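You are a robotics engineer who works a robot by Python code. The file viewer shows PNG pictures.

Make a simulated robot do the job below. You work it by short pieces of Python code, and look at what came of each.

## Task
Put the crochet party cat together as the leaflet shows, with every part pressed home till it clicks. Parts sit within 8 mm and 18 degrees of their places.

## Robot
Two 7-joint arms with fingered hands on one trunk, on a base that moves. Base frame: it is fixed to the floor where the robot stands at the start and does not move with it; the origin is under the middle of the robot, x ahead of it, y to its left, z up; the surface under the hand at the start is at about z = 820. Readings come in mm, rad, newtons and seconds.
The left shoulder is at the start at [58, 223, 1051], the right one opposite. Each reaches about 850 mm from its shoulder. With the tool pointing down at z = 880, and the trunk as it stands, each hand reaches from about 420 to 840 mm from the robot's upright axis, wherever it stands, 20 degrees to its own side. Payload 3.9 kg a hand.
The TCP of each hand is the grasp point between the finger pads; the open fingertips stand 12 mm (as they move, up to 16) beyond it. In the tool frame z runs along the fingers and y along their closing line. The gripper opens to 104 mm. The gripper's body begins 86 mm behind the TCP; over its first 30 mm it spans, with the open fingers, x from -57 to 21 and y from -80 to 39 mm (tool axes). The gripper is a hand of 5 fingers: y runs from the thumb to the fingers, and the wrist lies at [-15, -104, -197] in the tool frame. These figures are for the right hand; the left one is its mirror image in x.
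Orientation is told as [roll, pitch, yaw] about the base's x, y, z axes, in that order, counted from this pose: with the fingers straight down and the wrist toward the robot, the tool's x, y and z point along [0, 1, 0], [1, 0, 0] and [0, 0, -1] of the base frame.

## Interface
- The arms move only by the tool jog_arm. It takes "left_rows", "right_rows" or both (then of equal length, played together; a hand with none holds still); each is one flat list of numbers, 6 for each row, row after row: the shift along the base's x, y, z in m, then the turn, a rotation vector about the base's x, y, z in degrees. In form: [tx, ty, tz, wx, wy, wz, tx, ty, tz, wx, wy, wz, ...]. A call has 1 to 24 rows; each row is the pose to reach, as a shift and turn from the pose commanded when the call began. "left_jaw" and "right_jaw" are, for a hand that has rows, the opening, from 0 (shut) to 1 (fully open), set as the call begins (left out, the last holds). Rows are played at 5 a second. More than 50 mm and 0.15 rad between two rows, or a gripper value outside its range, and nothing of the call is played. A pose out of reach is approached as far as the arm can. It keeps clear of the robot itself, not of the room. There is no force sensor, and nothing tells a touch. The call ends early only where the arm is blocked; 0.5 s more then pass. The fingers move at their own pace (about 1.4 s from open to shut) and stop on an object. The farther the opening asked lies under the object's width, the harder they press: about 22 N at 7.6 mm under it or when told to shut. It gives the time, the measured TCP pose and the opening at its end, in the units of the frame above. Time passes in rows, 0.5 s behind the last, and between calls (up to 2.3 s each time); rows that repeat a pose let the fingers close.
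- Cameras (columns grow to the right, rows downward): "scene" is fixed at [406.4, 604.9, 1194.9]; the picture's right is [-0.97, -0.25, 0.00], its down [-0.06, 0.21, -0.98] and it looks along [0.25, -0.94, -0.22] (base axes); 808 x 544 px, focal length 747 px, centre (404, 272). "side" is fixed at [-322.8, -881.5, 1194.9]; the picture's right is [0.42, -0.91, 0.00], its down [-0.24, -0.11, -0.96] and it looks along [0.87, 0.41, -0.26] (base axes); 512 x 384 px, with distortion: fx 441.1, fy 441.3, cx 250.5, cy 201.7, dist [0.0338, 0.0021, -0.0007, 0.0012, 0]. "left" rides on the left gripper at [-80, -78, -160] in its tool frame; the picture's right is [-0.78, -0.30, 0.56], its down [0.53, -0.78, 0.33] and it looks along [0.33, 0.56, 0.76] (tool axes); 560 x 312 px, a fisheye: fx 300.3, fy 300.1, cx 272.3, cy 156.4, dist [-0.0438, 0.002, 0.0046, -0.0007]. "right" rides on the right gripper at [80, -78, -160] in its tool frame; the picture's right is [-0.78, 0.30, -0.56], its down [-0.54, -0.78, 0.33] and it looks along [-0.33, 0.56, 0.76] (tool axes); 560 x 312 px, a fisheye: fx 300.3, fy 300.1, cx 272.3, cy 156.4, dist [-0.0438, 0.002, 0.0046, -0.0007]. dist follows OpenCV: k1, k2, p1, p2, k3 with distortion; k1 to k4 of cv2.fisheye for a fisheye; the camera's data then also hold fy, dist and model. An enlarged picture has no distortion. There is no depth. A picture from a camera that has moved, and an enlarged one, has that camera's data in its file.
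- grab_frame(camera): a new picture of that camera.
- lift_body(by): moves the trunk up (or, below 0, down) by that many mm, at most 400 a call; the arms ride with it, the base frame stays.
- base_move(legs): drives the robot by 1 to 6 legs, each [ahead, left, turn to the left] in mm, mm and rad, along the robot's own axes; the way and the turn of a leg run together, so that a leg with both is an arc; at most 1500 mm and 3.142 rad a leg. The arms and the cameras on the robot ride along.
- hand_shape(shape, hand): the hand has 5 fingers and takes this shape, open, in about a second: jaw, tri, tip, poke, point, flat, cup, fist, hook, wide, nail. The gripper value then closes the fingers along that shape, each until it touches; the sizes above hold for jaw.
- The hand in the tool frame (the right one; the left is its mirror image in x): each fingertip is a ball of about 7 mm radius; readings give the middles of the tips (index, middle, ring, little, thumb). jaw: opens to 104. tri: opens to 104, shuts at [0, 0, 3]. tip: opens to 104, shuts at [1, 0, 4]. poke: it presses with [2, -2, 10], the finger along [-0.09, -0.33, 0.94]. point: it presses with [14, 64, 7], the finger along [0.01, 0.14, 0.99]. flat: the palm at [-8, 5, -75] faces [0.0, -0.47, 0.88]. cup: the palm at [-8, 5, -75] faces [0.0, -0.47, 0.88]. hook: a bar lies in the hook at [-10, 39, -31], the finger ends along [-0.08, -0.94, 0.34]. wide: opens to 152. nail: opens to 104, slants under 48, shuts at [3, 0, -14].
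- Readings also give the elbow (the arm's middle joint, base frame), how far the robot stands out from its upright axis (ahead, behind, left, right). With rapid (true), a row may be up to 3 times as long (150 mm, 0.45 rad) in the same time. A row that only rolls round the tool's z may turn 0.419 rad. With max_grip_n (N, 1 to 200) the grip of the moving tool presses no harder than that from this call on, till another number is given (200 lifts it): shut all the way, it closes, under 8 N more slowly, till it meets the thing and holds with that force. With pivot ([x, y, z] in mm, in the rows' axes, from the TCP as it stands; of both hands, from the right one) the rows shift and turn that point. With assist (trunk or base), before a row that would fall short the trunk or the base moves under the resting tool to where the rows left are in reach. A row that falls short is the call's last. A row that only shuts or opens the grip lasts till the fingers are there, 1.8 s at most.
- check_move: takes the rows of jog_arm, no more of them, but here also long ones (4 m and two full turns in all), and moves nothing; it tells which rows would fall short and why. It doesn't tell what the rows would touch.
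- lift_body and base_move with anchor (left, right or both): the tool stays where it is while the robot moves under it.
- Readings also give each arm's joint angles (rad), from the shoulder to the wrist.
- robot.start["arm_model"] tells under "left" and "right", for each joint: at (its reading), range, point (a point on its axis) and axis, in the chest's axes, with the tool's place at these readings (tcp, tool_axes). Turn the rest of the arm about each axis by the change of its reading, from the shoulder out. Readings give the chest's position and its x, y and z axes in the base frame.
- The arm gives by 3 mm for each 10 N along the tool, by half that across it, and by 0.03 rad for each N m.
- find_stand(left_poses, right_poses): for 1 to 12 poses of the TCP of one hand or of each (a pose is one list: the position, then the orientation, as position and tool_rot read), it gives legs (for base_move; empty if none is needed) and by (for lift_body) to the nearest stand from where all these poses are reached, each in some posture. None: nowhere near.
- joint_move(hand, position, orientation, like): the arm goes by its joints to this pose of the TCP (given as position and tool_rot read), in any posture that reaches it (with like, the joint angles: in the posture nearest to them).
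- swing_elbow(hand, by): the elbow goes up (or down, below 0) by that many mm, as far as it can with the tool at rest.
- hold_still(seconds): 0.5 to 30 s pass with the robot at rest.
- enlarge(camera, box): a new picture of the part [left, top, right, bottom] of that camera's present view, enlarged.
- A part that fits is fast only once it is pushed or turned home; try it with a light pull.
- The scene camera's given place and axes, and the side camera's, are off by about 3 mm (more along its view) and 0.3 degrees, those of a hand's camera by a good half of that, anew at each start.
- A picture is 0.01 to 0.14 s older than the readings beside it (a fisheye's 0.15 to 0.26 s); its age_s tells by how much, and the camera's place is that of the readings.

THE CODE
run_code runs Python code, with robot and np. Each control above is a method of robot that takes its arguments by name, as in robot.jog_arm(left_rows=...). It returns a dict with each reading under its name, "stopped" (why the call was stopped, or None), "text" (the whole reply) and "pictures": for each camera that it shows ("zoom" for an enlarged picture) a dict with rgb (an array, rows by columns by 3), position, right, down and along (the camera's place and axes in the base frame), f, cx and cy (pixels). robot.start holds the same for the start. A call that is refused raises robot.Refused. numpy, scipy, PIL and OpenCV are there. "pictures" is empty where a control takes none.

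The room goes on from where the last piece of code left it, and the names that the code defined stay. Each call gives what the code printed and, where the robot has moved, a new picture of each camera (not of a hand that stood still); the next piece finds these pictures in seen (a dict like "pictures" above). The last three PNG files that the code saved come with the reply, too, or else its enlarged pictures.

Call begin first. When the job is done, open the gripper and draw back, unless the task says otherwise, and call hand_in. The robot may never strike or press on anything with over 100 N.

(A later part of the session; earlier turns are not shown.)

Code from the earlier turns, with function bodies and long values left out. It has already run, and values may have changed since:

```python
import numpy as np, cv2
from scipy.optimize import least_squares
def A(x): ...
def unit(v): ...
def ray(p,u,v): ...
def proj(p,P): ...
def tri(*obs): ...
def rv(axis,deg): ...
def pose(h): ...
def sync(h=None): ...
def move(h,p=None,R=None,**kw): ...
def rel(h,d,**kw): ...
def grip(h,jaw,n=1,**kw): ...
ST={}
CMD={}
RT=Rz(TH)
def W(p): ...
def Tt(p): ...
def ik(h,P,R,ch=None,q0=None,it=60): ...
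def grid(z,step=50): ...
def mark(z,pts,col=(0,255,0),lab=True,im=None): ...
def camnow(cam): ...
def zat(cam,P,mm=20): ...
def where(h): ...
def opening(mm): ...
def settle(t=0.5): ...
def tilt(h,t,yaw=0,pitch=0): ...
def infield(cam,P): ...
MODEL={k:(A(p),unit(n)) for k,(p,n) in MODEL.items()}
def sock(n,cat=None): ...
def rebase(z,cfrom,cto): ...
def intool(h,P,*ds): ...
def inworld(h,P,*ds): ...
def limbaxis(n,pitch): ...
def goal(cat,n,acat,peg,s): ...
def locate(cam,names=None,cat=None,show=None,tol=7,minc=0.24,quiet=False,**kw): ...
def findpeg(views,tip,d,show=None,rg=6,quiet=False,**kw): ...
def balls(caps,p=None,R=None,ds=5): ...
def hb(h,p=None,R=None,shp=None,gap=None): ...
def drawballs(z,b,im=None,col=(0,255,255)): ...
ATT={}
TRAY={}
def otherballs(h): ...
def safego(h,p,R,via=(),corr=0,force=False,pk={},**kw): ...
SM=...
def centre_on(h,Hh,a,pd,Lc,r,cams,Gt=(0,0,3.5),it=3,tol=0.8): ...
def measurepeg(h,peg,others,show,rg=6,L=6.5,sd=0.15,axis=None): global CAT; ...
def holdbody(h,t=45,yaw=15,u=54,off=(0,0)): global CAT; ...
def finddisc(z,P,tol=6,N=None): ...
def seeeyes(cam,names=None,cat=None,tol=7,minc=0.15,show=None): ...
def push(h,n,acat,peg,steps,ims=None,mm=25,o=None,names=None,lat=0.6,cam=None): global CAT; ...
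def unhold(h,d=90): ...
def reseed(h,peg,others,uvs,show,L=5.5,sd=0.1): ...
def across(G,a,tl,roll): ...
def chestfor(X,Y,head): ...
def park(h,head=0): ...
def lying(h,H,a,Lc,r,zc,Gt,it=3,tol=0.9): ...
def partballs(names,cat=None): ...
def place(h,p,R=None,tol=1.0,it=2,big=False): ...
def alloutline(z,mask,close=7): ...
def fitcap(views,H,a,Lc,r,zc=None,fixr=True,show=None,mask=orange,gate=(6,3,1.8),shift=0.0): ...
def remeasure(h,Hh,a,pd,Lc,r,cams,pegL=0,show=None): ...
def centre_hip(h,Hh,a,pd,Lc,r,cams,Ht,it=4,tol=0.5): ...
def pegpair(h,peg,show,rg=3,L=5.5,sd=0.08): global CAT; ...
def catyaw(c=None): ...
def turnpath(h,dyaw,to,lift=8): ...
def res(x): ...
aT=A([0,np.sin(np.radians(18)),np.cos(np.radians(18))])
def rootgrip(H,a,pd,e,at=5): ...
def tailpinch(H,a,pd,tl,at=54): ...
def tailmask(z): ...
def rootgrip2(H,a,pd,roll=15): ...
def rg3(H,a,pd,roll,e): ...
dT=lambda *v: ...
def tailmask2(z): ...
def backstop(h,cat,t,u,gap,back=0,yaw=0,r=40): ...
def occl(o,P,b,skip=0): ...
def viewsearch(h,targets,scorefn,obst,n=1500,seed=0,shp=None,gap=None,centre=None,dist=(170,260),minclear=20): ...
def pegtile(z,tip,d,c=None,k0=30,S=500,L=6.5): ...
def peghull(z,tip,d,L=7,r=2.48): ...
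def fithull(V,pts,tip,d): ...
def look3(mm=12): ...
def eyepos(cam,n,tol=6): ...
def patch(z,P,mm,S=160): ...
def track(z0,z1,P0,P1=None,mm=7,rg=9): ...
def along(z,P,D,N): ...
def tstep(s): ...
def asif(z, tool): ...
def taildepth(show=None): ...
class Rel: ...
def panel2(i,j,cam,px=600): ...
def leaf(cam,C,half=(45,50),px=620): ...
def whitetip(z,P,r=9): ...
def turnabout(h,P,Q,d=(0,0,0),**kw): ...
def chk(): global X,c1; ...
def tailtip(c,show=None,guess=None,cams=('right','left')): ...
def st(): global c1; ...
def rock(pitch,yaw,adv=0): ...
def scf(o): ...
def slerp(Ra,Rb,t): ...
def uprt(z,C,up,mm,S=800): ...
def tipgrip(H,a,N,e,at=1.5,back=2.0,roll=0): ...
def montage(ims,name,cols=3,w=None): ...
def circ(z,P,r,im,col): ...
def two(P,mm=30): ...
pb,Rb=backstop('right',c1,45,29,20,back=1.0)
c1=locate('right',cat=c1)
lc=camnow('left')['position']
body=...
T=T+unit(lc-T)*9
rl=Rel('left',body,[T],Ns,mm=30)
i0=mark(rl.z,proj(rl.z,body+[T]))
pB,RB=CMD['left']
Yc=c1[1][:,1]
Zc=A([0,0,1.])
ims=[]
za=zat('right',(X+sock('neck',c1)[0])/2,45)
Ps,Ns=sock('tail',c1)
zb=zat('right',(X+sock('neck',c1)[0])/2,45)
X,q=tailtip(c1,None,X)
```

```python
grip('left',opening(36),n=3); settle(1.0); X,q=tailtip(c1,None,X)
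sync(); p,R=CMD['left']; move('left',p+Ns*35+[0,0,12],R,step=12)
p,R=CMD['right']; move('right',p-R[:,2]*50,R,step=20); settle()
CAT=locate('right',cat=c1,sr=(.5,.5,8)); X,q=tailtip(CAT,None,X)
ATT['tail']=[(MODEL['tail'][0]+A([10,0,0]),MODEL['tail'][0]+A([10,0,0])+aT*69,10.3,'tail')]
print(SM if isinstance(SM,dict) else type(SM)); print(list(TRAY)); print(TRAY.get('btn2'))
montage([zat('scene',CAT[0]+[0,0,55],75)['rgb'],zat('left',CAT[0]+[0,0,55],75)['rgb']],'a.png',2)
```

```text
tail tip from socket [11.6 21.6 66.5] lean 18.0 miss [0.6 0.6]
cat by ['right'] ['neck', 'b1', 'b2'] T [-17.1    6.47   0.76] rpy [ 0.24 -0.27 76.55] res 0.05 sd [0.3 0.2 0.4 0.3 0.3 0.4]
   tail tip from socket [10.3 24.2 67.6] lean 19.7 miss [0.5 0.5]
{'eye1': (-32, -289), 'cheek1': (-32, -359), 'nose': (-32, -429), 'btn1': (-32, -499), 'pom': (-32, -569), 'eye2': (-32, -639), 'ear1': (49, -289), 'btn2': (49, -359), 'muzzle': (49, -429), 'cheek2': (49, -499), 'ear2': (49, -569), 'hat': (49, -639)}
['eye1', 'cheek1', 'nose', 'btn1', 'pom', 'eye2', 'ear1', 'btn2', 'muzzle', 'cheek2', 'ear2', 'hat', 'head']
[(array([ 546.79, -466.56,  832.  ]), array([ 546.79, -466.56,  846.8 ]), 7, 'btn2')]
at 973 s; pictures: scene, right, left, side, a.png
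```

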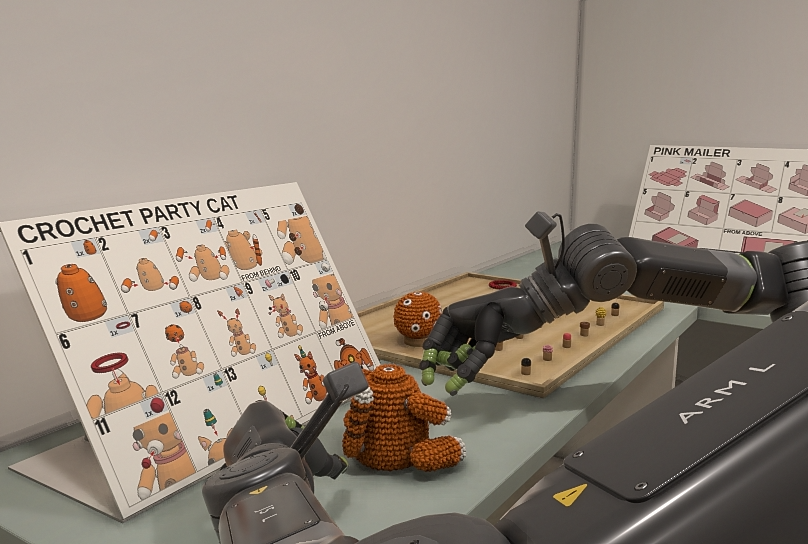

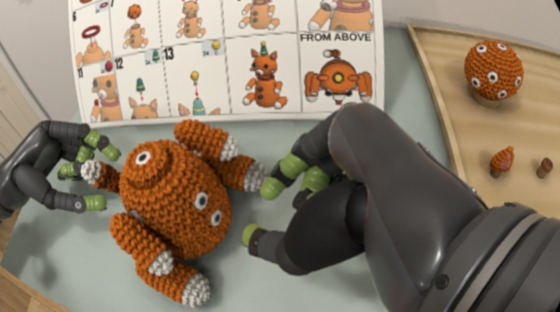

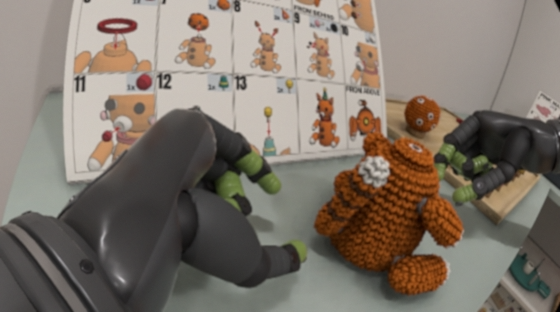

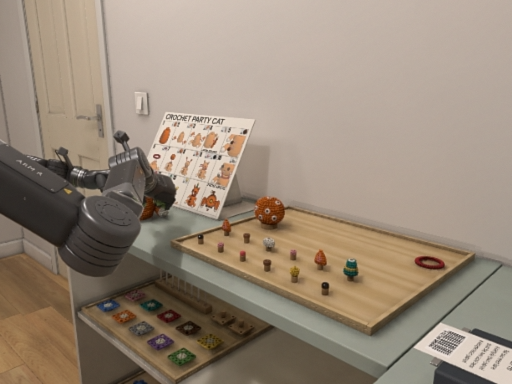

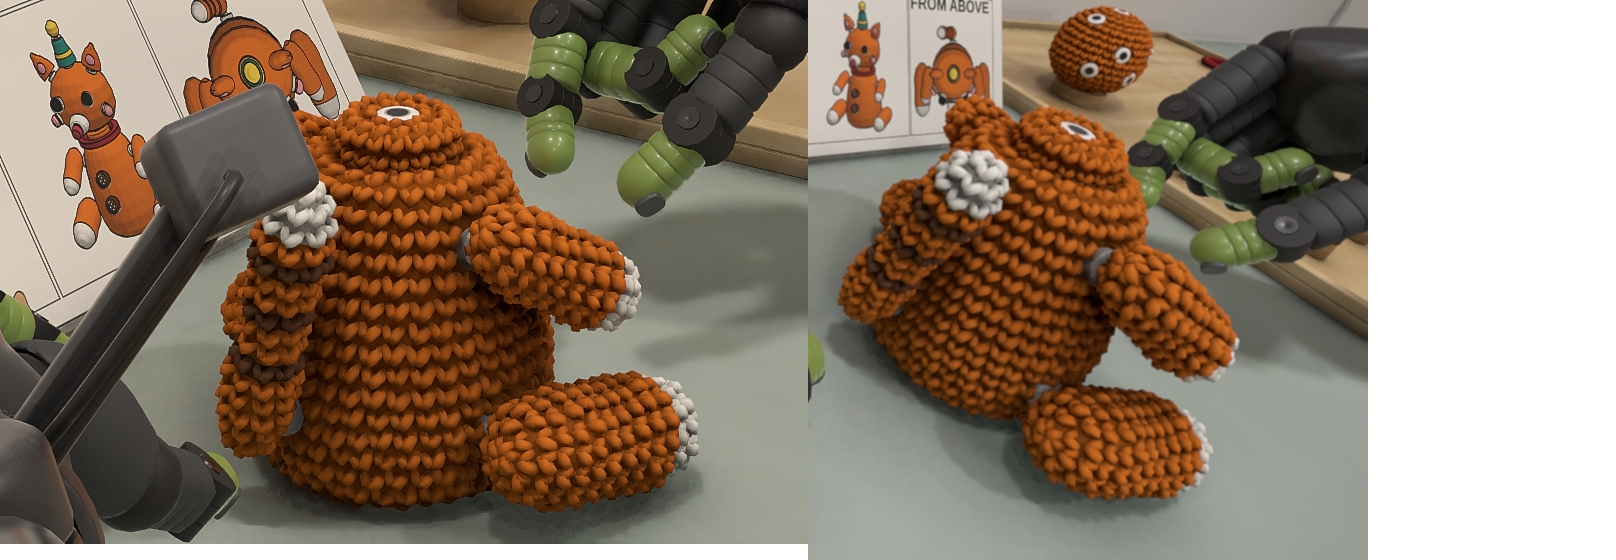

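```python
print(ATT['legP'],ATT['armP'])
pb,Rb=backstop('right',CAT,50,95,6,back=6,r=14)
grip('right',opening(6)); safego('right',pb-Rb[:,2]*25,Rb,step=20); place('right',pb,Rb)
c0=locate('right',sr=(2,2,8),minc=0.15) or CAT
paws=[CAT[0]+CAT[1]@ATT[n][0][1] for n in ('legP','legM')]
def pv_(): return [zat('scene',paws[0],22),zat('side',paws[1],30),zat('side',paws[0],30),zat('scene',sock('neck')[0],22)]
v0=pv_(); Ns=sock('tail')[1]
rel('right',Ns*7,step=3); rel('right',Ns*6,step=2); settle(); v1=pv_()
rel('right',-Ns*13,step=2); settle()
montage([grid(z) for z in v0+v1],'a.png',4)
```

```text
[(array([ 0.  , 56.91, 24.42]), array([-32.5 ,  57.09,  18.69]), 15, 'legP')] [(array([ 0.  , 45.37, 77.21]), array([-25.7 ,  51.96,  61.18]), 11.5, 'armP')]
right plan: err 0.0 margin 0.54 q6 -0.94 {'cat': (23.9, 'f0t', 'body')} elbow [-339. -387.  104.]
right sees only ['neck']
at 984 s; pictures: scene, right, side, a.png
```

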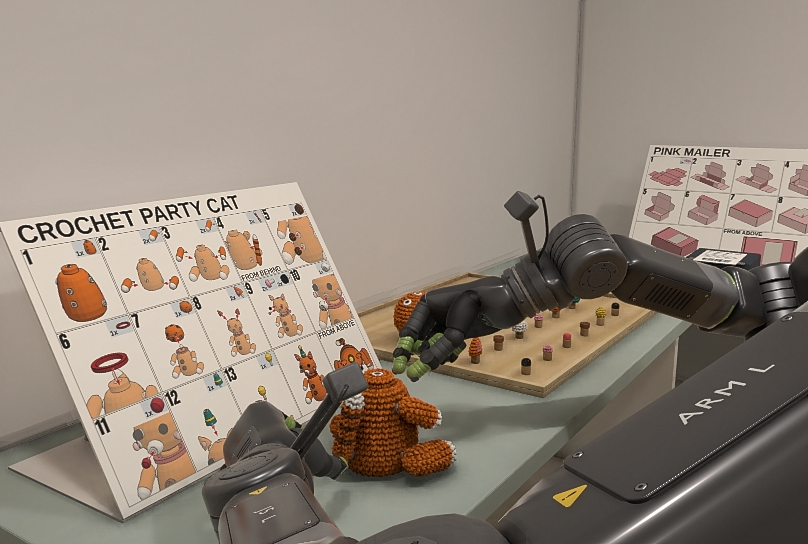

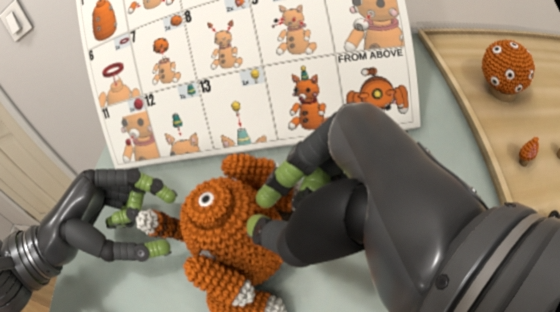

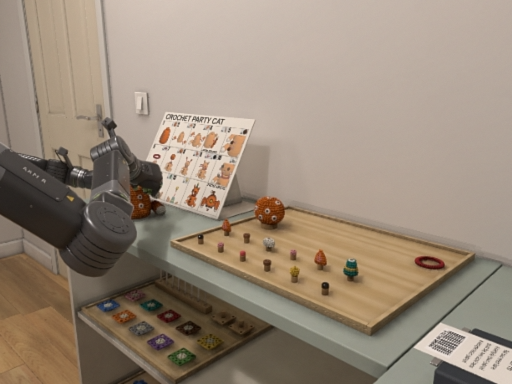

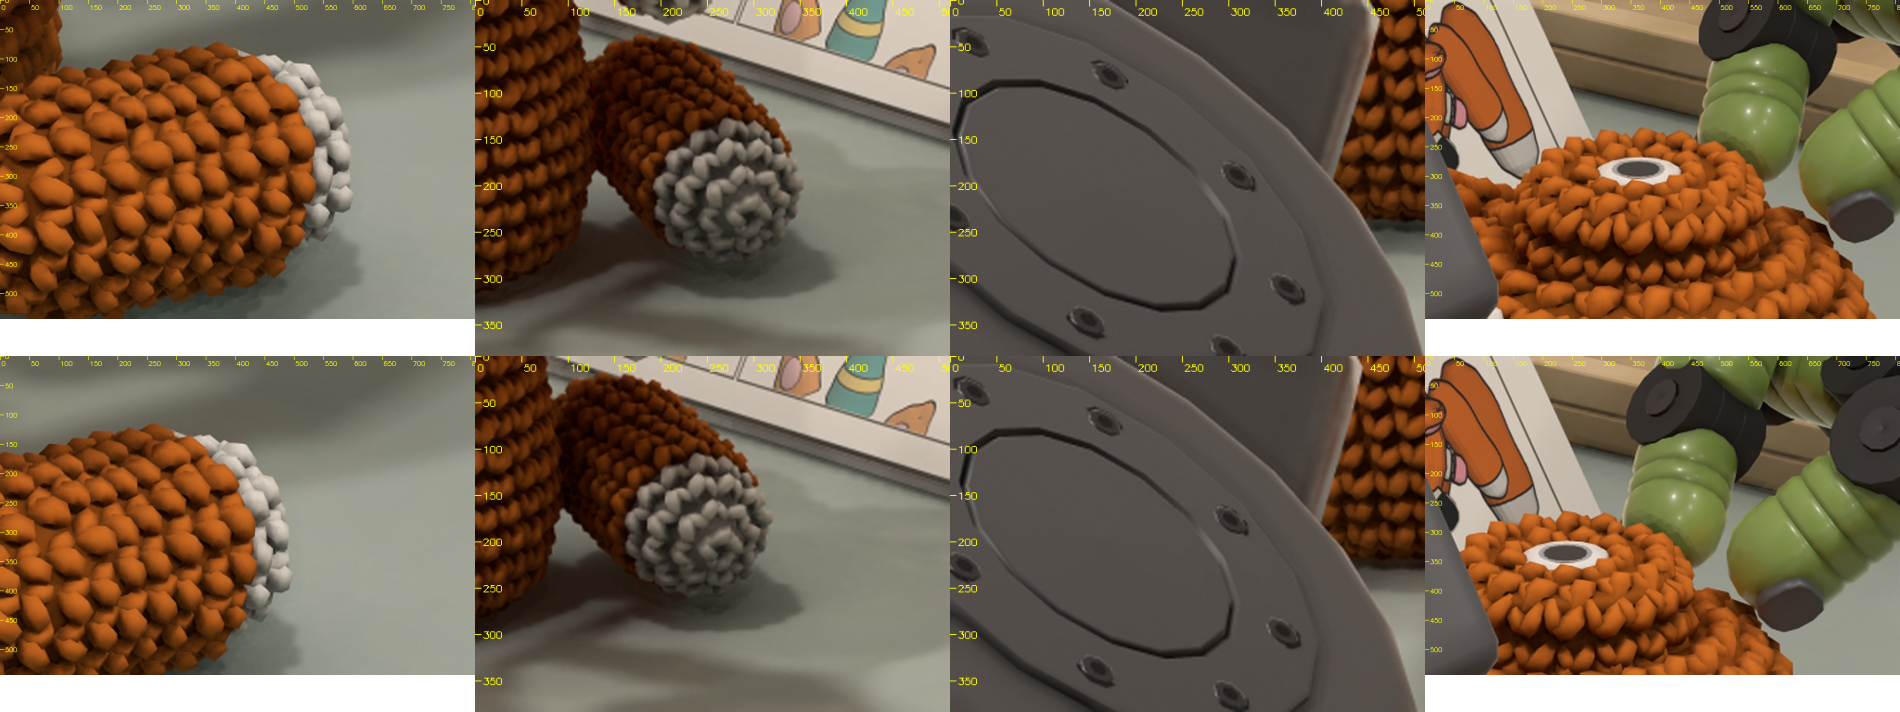

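```python
CAT=(CAT[0]+Ns*12.5,CAT[1]); pb,Rb=backstop('right',CAT,45,40,20,back=35); safego('right',pb,Rb,via=[(CMD['right'][0]-Ns*30,CMD['right'][1])])
CAT=locate('right',tol=8,sr=(.3,.3,8))
def legb(n,pitch):
    H=ATT[n][0][0]; return balls([(H,H+limbaxis(n,pitch)*33,15,n)],*CAT,ds=1)
ims=[]
for cam,n in (('scene','legP'),('left','legP'),('side','legM'),('right','legP')):
    C=CAT[0]+CAT[1]@(ATT[n][0][0]*0.4+ATT[n][0][1]*0.6)
    if not infield(cam,C): continue
    z=zat(cam,C,38); k=eyepos(cam,'neck') if cam in('scene','left') else None
    if k is not None:
        o,d=A(z['position']),unit(k-z['position']); nk_=sock('neck')[0]; z['position']=z['position']+nk_-(o+d*((nk_-o)@d))
    if cam=='side':
        cs=locate('side',['b1','b2'],sp=(3,3,3),sr=(.1,.1,.1))
        if cs: z=rebase(z,cs,CAT)
    ims.append(drawballs(z,legb(n,17),drawballs(z,legb(n,10)),(255,0,255)))
montage(ims,'a.png',2,w=800)
```

```text
right plan: err 0.0 margin 0.54 q6 -1.01 {'table': (32.0, 'f3'), 'cat': (18.4, 'f0t', 'body')} elbow [-374. -386.   78.]
cat by ['right'] ['neck', 'b1', 'b2'] T [-13.98  23.93   0.44] rpy [ 0.26 -0.17 80.2 ] res 0.02 sd [0.3 0.1 0.3 0.2 0.2 0.3]
side sees only []
at 986 s; pictures: scene, right, side, a.png
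```

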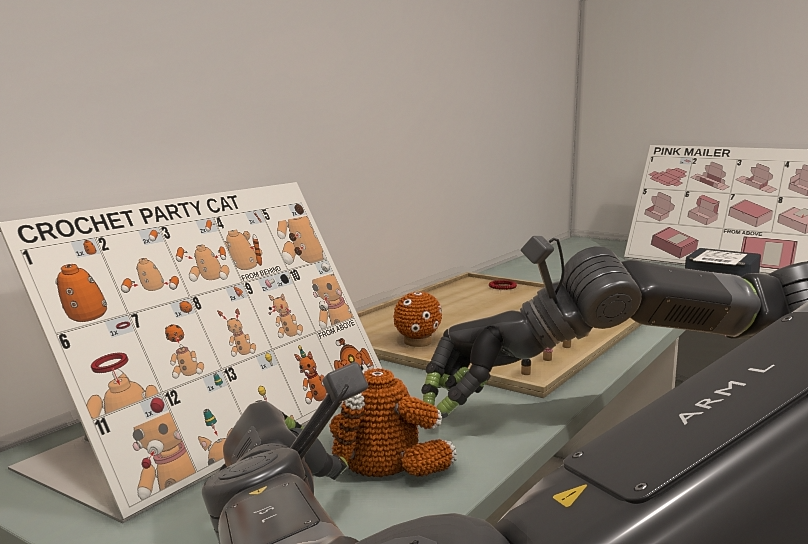

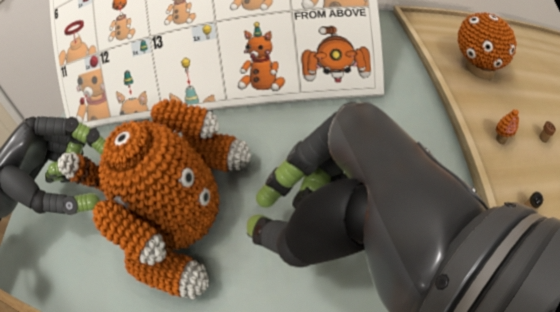

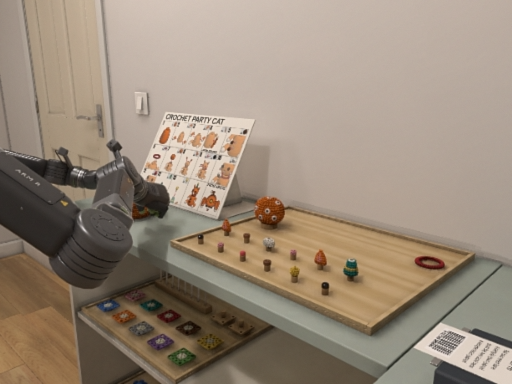

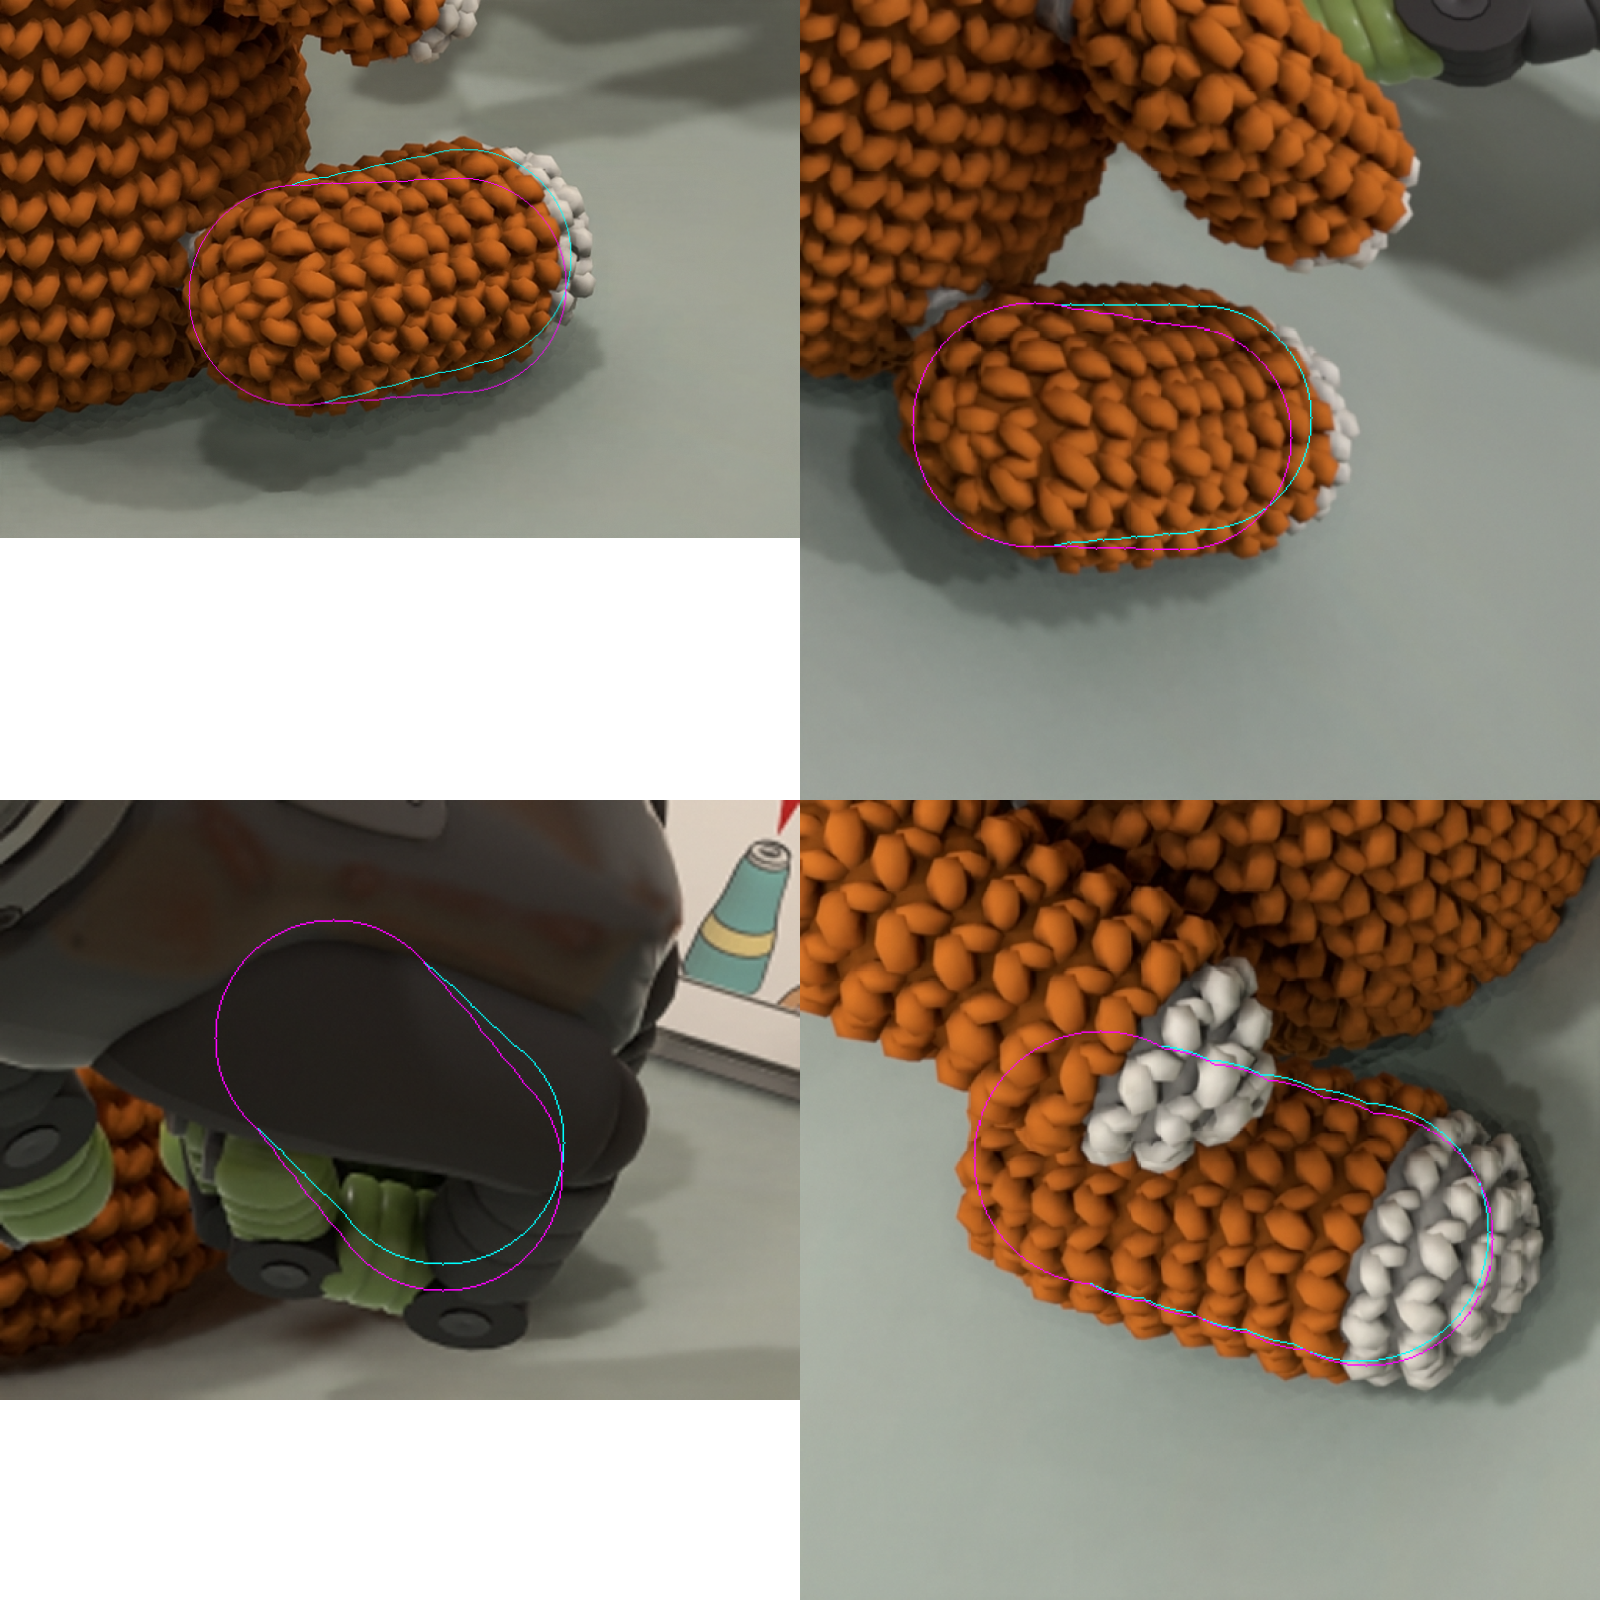

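```python
for n in ('legP','legM'): H=ATT[n][0][0]; ATT[n]=[(H,H+limbaxis(n,10)*38,16.3,n)]
def pickR(t,yaw): return tilt('right',-t,yaw)
for nm in ('btn2','btn1','ear1','ear2','eye1','eye2','hat','pom'):
    G=W([*SM[nm],29]); out=[]
    for yaw in (-60,-40,-20,0,20):
        R=pickR(35,yaw); s=ik('right',G,R,None,[0.9,0.4,-0.9,1.7,0.5,-1.0,0.5]); out.append('%d: %.2f/%.0f'%(yaw,s['marg']-s['err'],Tt(s['elbow'])[2]))
    print(nm,out)
G=W([*SM['btn2'],29]); Rk=pickR(35,-25); p,R=pose('right')
grip('right',opening(34))
safego('right',G-Rk[:,2]*60,Rk,via=[(p+dT(0,-30,70),R),(W([20,-230,160]),slerp(R,Rk,0.6))],step=30)
where('right')
cs=locate('side',['b1','b2'],sp=(3,3,3),sr=(.1,.1,.1)); n='legM'; C=CAT[0]+CAT[1]@(ATT[n][0][0]*0.4+ATT[n][0][1]*0.6); z=zat('side',C,38)
if cs: z=rebase(z,cs,CAT)
def legb(n,pitch):
    H=ATT[n][0][0]; return balls([(H,H+limbaxis(n,pitch)*38,16.3,n)],*CAT,ds=1)
ims=[drawballs(z,legb(n,15),drawballs(z,legb(n,10)),(255,0,255))]
for c in ('right','scene','side'):
    z=zat(c,G-[0,0,8],18); ims.append(mark(z,proj(z,[G,W([*SM['btn2'],8.3])]),im=grid(z)))
montage(ims,'a.png',2,w=700)
```

```text
btn2 ['-60: 0.26/237', '-40: 0.22/196', '-20: 0.35/185', '0: 0.56/179', '20: 0.83/179']
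btn1 ['-60: 0.13/225', '-40: 0.27/218', '-20: 0.48/211', '0: 0.77/214', '20: 0.76/230']
ear1 ['-60: -2.12/263', '-40: 0.16/202', '-20: 0.27/185', '0: 0.46/174', '20: 0.71/170']
ear2 ['-60: -24.86/270', '-40: 0.61/209', '-20: 0.75/198', '0: 0.98/200', '20: 1.21/205']
eye1 ['-60: -2.42/271', '-40: 0.04/252', '-20: 0.10/200', '0: 0.29/172', '20: 0.56/169']
eye2 ['-60: 0.45/213', '-40: 0.57/212', '-20: 0.81/219', '0: 1.10/230', '20: 1.14/244']
hat ['-60: -53.01/279', '-40: 0.25/245', '-20: 0.80/207', '0: 0.97/206', '20: 0.96/206']
pom ['-60: 0.26/213', '-40: 0.41/215', '-20: 0.64/216', '0: 0.92/225', '20: 0.92/243']
right plan: err 0.0 margin 0.32 q6 -0.98 {'tray': (28.3, 'tht', 'ear1')} elbow [-231. -372.  273.]
right T [  66.1 -326.6   77.5] gap 31.5 cmd err [ 2.5  1.3 -0.6] 0.2 elbow [-233. -371.  260.] q [1.391, 0.44, -1.396, 1.155, 0.506, -1.714, 0.866]
cat by ['side'] ['b1', 'b2'] T [-13.56  23.35   0.12] rpy [ 0.24 -0.16 80.2 ] res 0.03 sd [1.9 1.6 0.7 0.1 0.1 0.1]
at 992 s; pictures: scene, right, side, a.png
```

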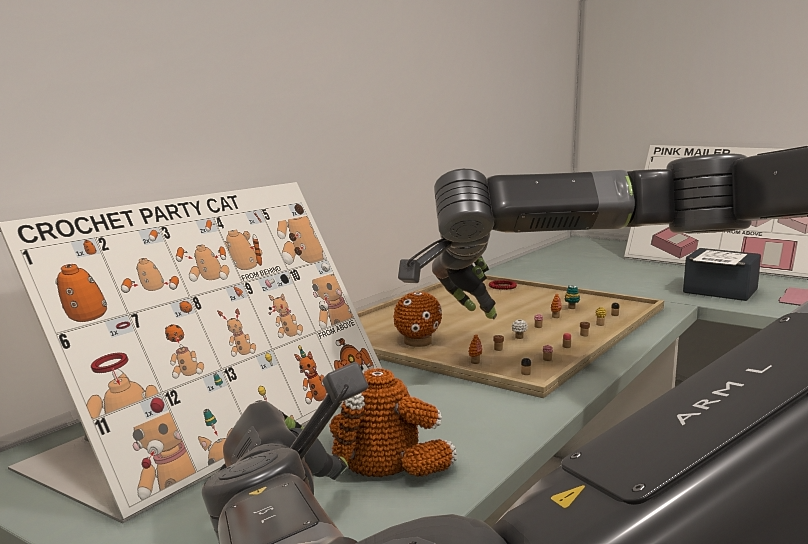

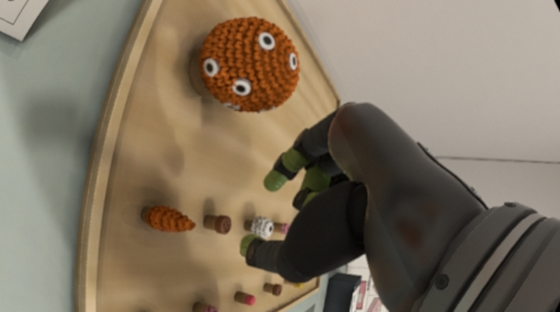

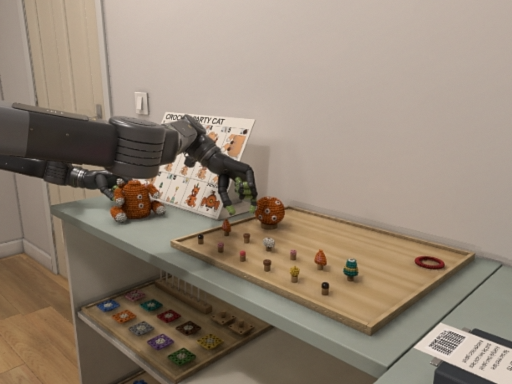

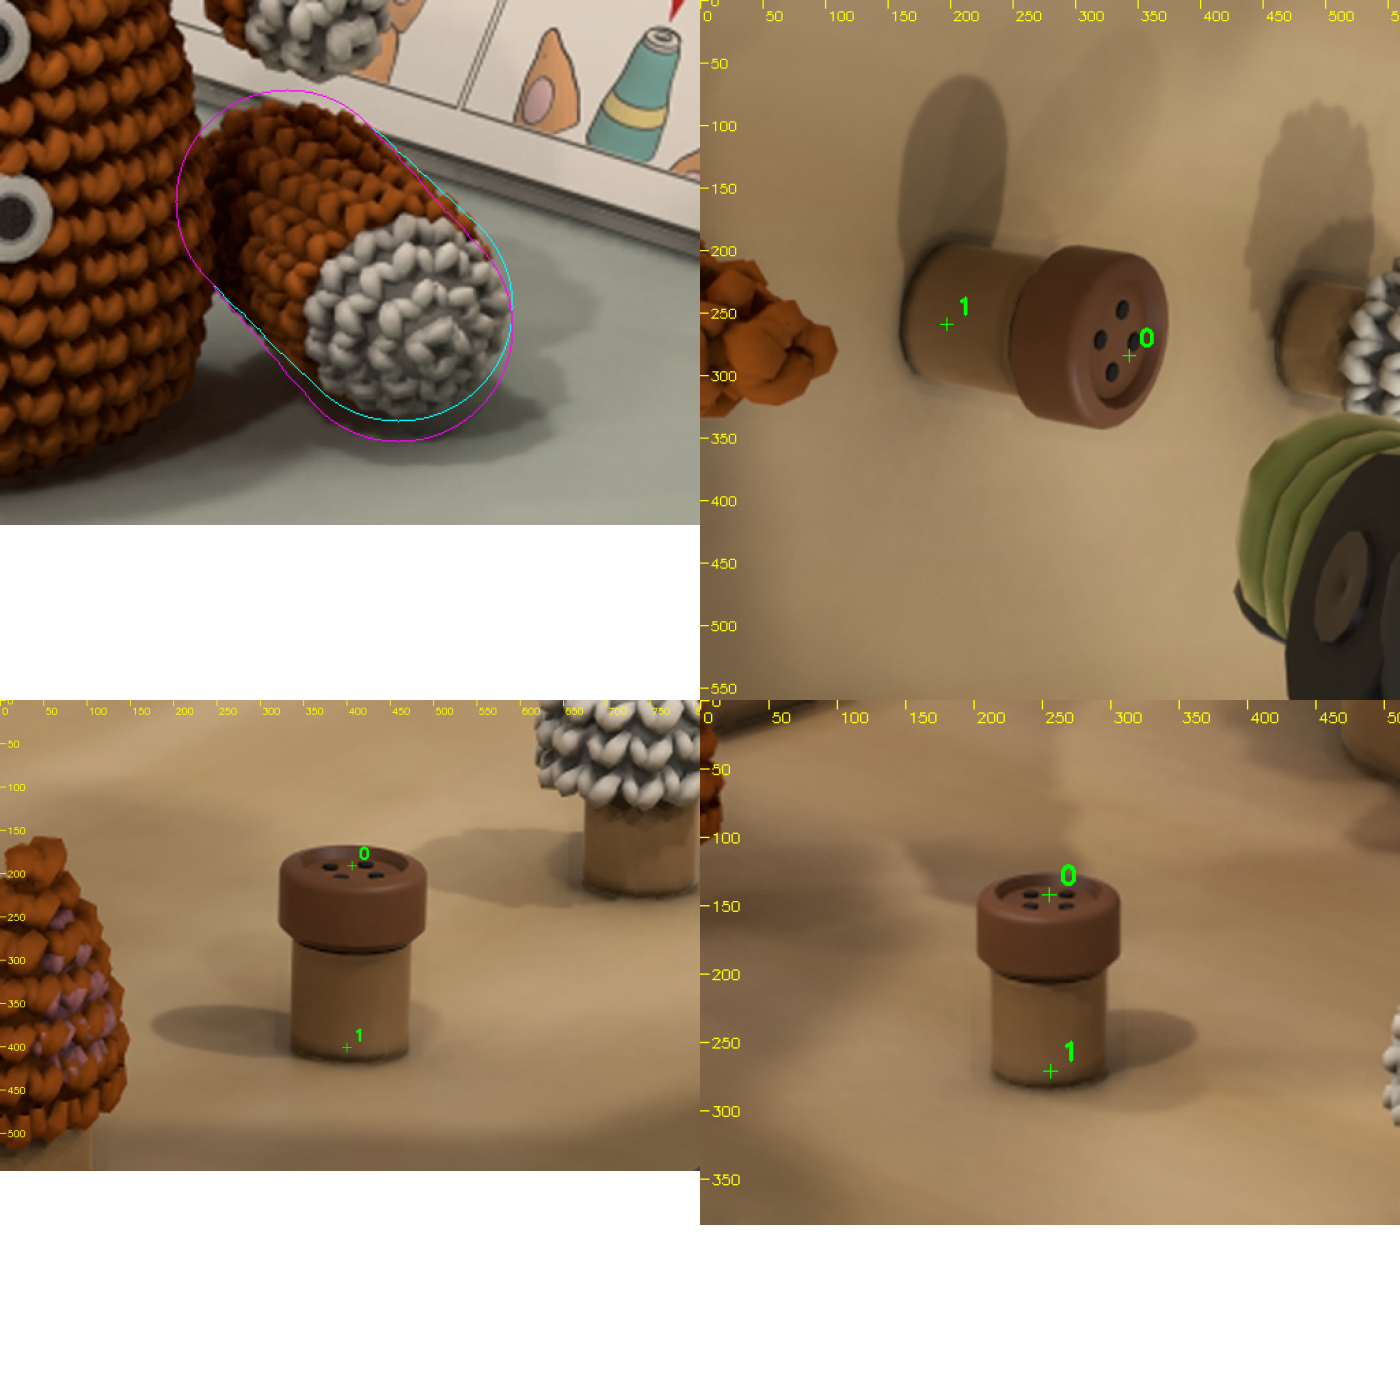

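```python
open('lib20.py','w').write('''
def revhull(z,C,d,prof,n=44,ex=None,ell=1.0):
    e1=unit(np.cross(d,[0.13,0.21,0.97]) if ex is None else ex-d*(ex@d)); e2=np.cross(d,e1); th=np.linspace(0,2*np.pi,48,endpoint=False); Cc=np.outer(np.cos(th),e1)+np.outer(np.sin(th),e2)*ell
    P=np.concatenate([C+d*h+Cc*r for h,r in prof]); uv=proj(z,P); idx=cv2.convexHull(uv.astype(np.float32),returnPoints=False)[:,0]
    H=uv[idx]; H3=P[idx]; H=np.r_[H,H[:1]]; H3=np.r_[H3,H3[:1]]; s=np.r_[0,np.cumsum(np.linalg.norm(np.diff(H,axis=0),axis=1))]
    t=np.linspace(0,s[-1],n,endpoint=False); f=lambda t,M:np.stack([np.interp(t%s[-1],s,M[:,k]) for k in range(M.shape[1])],1)
    p=f(t,H); tg=f(t+s[-1]/150,H)-f(t-s[-1]/150,H); nn=np.c_[tg[:,1],-tg[:,0]]; nn/=np.linalg.norm(nn,axis=1)[:,None]; nn*=np.sign(((p-p.mean(0))*nn).sum(1))[:,None]
    return p,nn,f(t,H3)
def chan(z,s=1.2):
    im=np.log(cv2.GaussianBlur(z['rgb'],(0,0),s).astype(np.float32)+18)
    return np.dstack([im.mean(2),(im[...,0]-im[...,1])*2.2,(im[...,2]-im[...,1])*2.2])
def hidden(z,P,ob):
    if ob is None: return np.zeros(len(P),bool)
    o=A(z['position']); D=P-o; L=np.linalg.norm(D,axis=1); D=D/L[:,None]; X=ob[0]-o; t=D@X.T
    dist=np.sqrt(np.maximum((X**2).sum(1)[None]-t**2,0))-ob[1][None]
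    return ((dist<0.6)&(t<L[:,None]+1)&(t>50)).any(1)
def findrev(z,C,d,prof,rg=4,ob=None,show=None,**kw):
    ch=chan(z); gx=np.gradient(ch,axis=1); gy=np.gradient(ch,axis=0); p,nn,P3=revhull(z,C,d,prof,**kw); k=~hidden(z,P3,ob); p,nn=p[k],nn[k]
    sc=z['f']/np.linalg.norm(C-z['position']); K=int(rg*sc); ox,oy=np.meshgrid(np.arange(-K,K+1),np.arange(-K,K+1)); E=0
    sm=lambda I,q: cv2.remap(I,(ox+q[0]).astype(np.float32),(oy+q[1]).astype(np.float32),cv2.INTER_LINEAR)
    for q,m in zip(p,nn): E=E+np.sqrt(np.minimum(np.linalg.norm(sm(gx,q)*m[0]+sm(gy,q)*m[1],axis=2),0.12))
    E=cv2.GaussianBlur(E,(0,0),1.0)*np.exp(-0.5*(ox**2+oy**2)/(3.0*K)**2); i=np.unravel_index(E.argmax(),E.shape); off=A([ox[i],oy[i]])
    ks=np.arange(-0.6*sc,0.6*sc,0.25); q=p+off
    S_=cv2.remap(ch,(q[:,0,None]+nn[:,0,None]*ks).astype(np.float32),(q[:,1,None]+nn[:,1,None]*ks).astype(np.float32),cv2.INTER_LINEAR)
    g=np.linalg.norm(np.gradient(S_,axis=1),axis=2); e=ks[g.argmax(1)]; w=np.minimum(g.max(1)/0.01,1)
    s=least_squares(lambda x:np.r_[(nn@x[:2]+x[2]-e)*w/sc/0.12,x[2]/sc/0.3],np.zeros(3),loss='cauchy'); off=off+s.x[:2]
    if show is not None:
        u=proj(z,C+d*np.mean([h for h,r in prof])); kk=330/(sc*2*(max(r for h,r in prof)+7)); M=np.array([[kk,0,165-kk*u[0]],[0,kk,165-kk*u[1]]]); im=cv2.warpAffine(z['rgb'],M,(330,330),flags=cv2.INTER_CUBIC)
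        for a in p+off: cv2.circle(im,tuple((M@[*a,1]).round().astype(int)),1,(0,255,0),-1)
        show.append(im)
    return proj(z,C)+off,s.x[2]/sc
def aimrev(h,C,prof,rg=4,ob=None,show=None,**kw):
    z=zat(h,C+[0,0,4],max(r for _,r in prof)+10); u,gr=findrev(z,C,A([0,0,1.]),prof,rg,ob,show,**kw); o,v=ray(z,*u); C2=o+v*((C-o)@v)
    print('  part moved',(RT.T@(C2-C)).round(1),'grown %.2f'%gr); return C2
def handob(h):
    b=hb(h); k=b[2]!='cam'; r=b[1]+np.where(b[2]=='tht',2.0,0); return b[0][k],r[k],b[2][k]
''')
exec(open('lib20.py').read())
PROF={'btn':[(0,6.6),(1.6,8.1),(7.0,8.1),(8.4,7.1)]}
C0=W([*SM['btn2'],20.4]); Rk=pickR(35,0)
safego('right',G-Rk[:,2]*40,Rk,step=20)
ims=[]; ob_=[]
for c in ('scene','side','right'):
    z=zat(c,C0+[0,0,4],18); u,gr=findrev(z,C0,A([0,0,1.]),PROF['btn'],4,handob('right'),ims); print(c,gr); ob_.append((z,*u))
print([ (Tt(k[0]),k[1]) for k in (tri(*ob_[:2]),tri(*ob_))])
montage(ims,'a.png',3)
```

```text
right plan: err 0.0 margin 0.34 q6 -1.49 {'tray': (27.7, 'tht', 'ear1')} elbow [-283. -436.  229.]
scene -0.21112005611592352
side -0.24105689502489386
right -0.2065320584761225
[(array([  48.8 , -359.01,   20.86]), array([0.02, 0.02])), (array([  49.23, -359.01,   21.04]), array([0.43, 0.42, 0.81]))]
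at 994 s; pictures: scene, right, side, a.png
```

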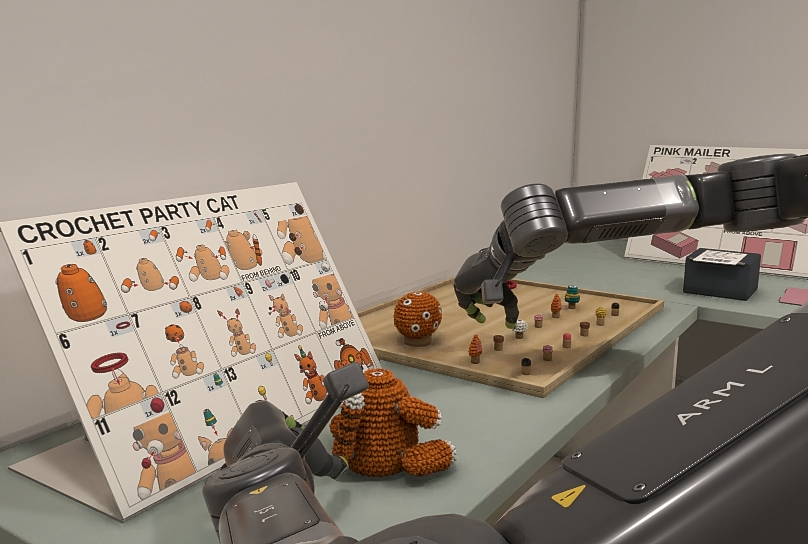

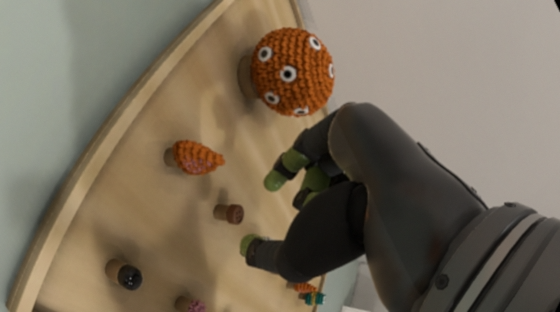

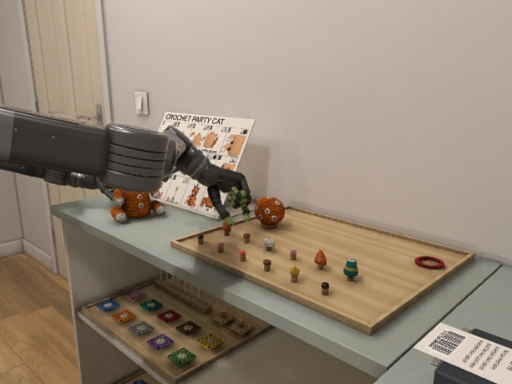

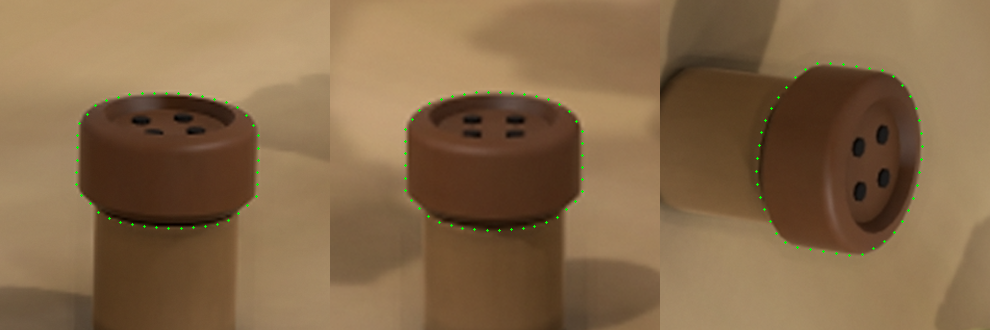

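```python
PROF['btn']=[(0,6.5),(1.4,7.9),(6.8,7.9),(8.0,6.9)]
def approach(h,C,prof,R,hg,ims,tol=0.6,it=3,**kw):
    G=C+[0,0,hg]; place(h,G-R[:,2]*(3.5+14),R,it=0)
    C1=aimrev(h,C,prof,4,handob(h),None,**kw); place(h,C1+[0,0,hg]-R[:,2]*3.5,R,it=0)
    for k in range(it+1):
        C1=aimrev(h,C,prof,4,handob(h),ims,**kw)
        if np.linalg.norm(C1-C)>4.5: raise RuntimeError('implausible')
        e=intool(h,C1+[0,0,hg])[0]-[0,0,3.5]; print('  off in tool',e.round(1))
        if (np.hypot(e[0],e[2])<tol*1.3 and abs(e[1])<1.3) or k==it: break
        rel(h,pose(h)[1]@e*0.85); settle()
    return C1
def sep(h): ft=ST[h+'_fingertips']; return ft[0][1]-ft[4][1]
C=W([48.8,-359.0,21.0]); ims=[]
C1=approach('right',C,PROF['btn'],Rk,4.6,ims)
grip('right',0.0,n=4,max_grip_n=3); grip('right',0.0,n=1,max_grip_n=10); settle(); print(sep('right'),ST['right_fingertips'][0],ST['right_fingertips'][4])
C2=aimrev('right',C1,PROF['btn'],3,handob('right'),ims)
ims=[cv2.resize(i,(480,480)) for i in ims[-2:]]+[zat('side',C,22)['rgb'],zat('scene',C,22)['rgb']]
montage(ims,'a.png',4,w=480)
```

```text
part moved [-0.3  0.1 -0.3] grown 0.05
  part moved [0.8 0.2 0.3] grown -0.06
  off in tool [ 0.6 -0.4 -1.7]
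  part moved [ 0.1  0.4 -0.6] grown -0.02
  off in tool [ 0.6  0.1 -0.5]
  part moved [ 0.1  0.4 -0.6] grown -0.03
  off in tool [ 0.3  0.7 -0.4]
25.9 [0.5, 12.2, 3.3] [0.2, -13.7, 3.0]
  part moved [-0.5 -0.4  0.3] grown -0.02
at 1002 s; pictures: scene, right, side, a.png
```

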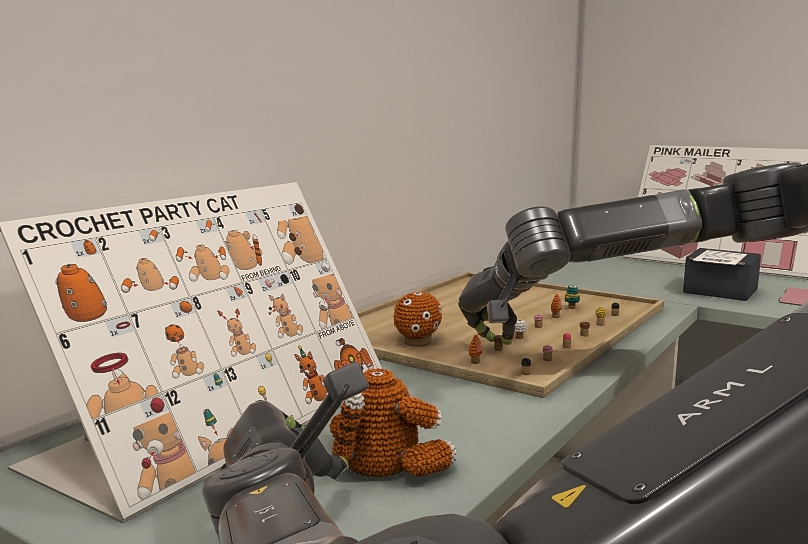

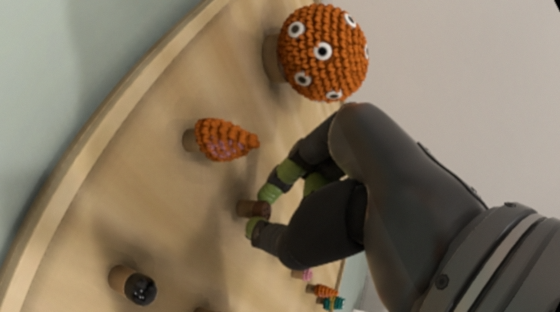

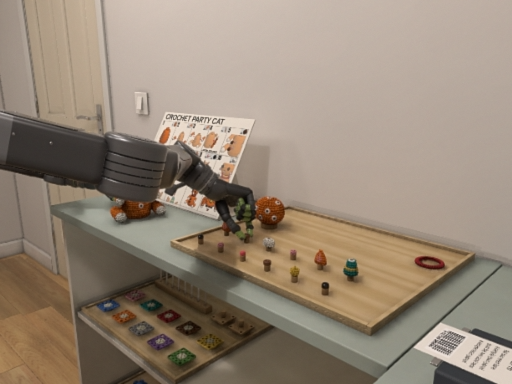

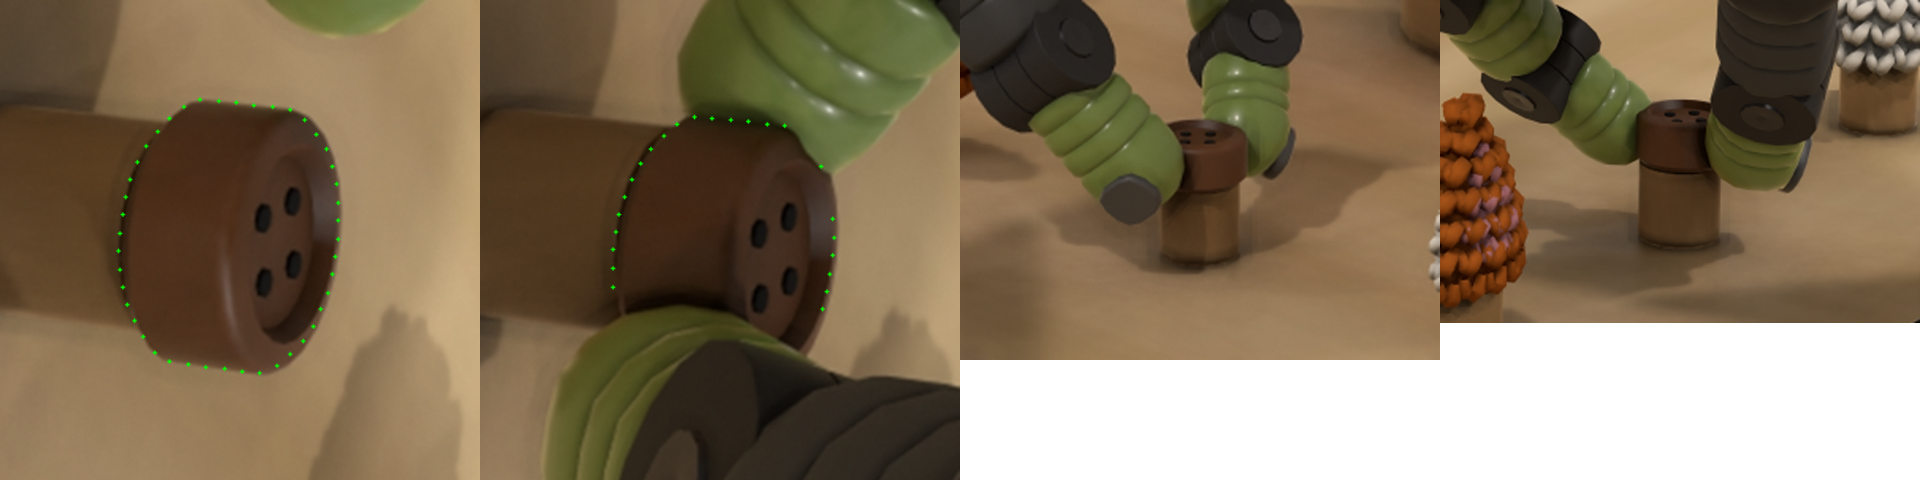

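```python
up=A([0,0,1.])
part=intool('right',C2,-up,RT@A([1,0,0.]))   # shoulder centre, peg direction, roll reference
sync('right'); rel('right',[0,0,6],step=3); rel('right',[0,0,14],step=5); settle(); print('sep',sep('right')); del TRAY['btn2']
ims=[]; Cw,dw,aw=inworld('right',*part); z=zat('right',Cw,18); u,gr=findrev(z,Cw,-dw,PROF['btn'],3,handob('right'),ims); print('slip px',u-proj(z,Cw))
ims.append(z['rgb'])
peg=(part[0]+part[1]*8.8,part[1],part[2])
aB=A([0,-1,0.])
pG,RG=goal(CAT,'b2',aB,peg,32); pG=pG+[0,0,18]; print(RT.T@RG)
p,R=pose('right')
safego('right',pG,RG,via=[(p+[0,0,60],R),(W([0,-180,140]),slerp(R,RG,0.6)),(pG-RG[:,2]*50,RG)],step=25)
def tie(z,cam,c,names=('neck',),tol=6):
    offs=[]
    for n in names:
        P,N=sock(n,c)
        if N@unit(z['position']-P)<0.15 or not infield(cam,P): continue
        zn=zat(cam,P,10); k=finddisc(zn,P,tol,N)
        if k is not None: o,d=ray(zn,*k); offs.append(P-(o+d*((P-o)@d)))
    if not offs: print('no tie for',cam); return None
    z=dict(z); z['position']=z['position']+np.mean(offs,0); return z
def measure(h,peg,cams,show,names=('neck',),rg=3,L=6.5,sd=0.1,**kw):
    global CAT
    CAT=locate(h,**kw) or CAT; tp,d,a=inworld(h,*peg); vs=[zat(h,tp,12)]+[tie(zat(c,tp,12),c,CAT,names) for c in cams]; vs=[v for v in vs if v is not None]
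    t2,d2=findpeg(vs,tp,d,show=show,rg=rg,L=L,sd=sd); return intool(h,t2,d2,a)
peg2=measure('right',peg,['scene'],ims); print(peg2[0]-peg[0],sep('right'))
montage(ims,'a.png',4,w=450)
```

```text
sep 25.9
slip px [0.87 0.05]
[[ 0.11  0.99  0.13]
 [ 0.66 -0.17  0.73]
 [ 0.74  0.   -0.67]]
right plan: err 0.0 margin 0.49 q6 -0.91 {} elbow [-361. -411.  105.]
cat by ['right'] ['neck', 'b1', 'b2'] T [-12.23  23.72  -0.21] rpy [-0.12 -0.08 79.98] res 0.01 sd [0.3 0.2 0.4 0.3 0.3 0.4]
peg moved [-0.2  0.1  0.6] ray miss [0.34 0.34] dir [ 0.17  0.98 -0.13] turned 0.4
[ 0.51 -0.25 -0.39] 24.799999999999997
at 1009 s; pictures: scene, right, side, a.png
```

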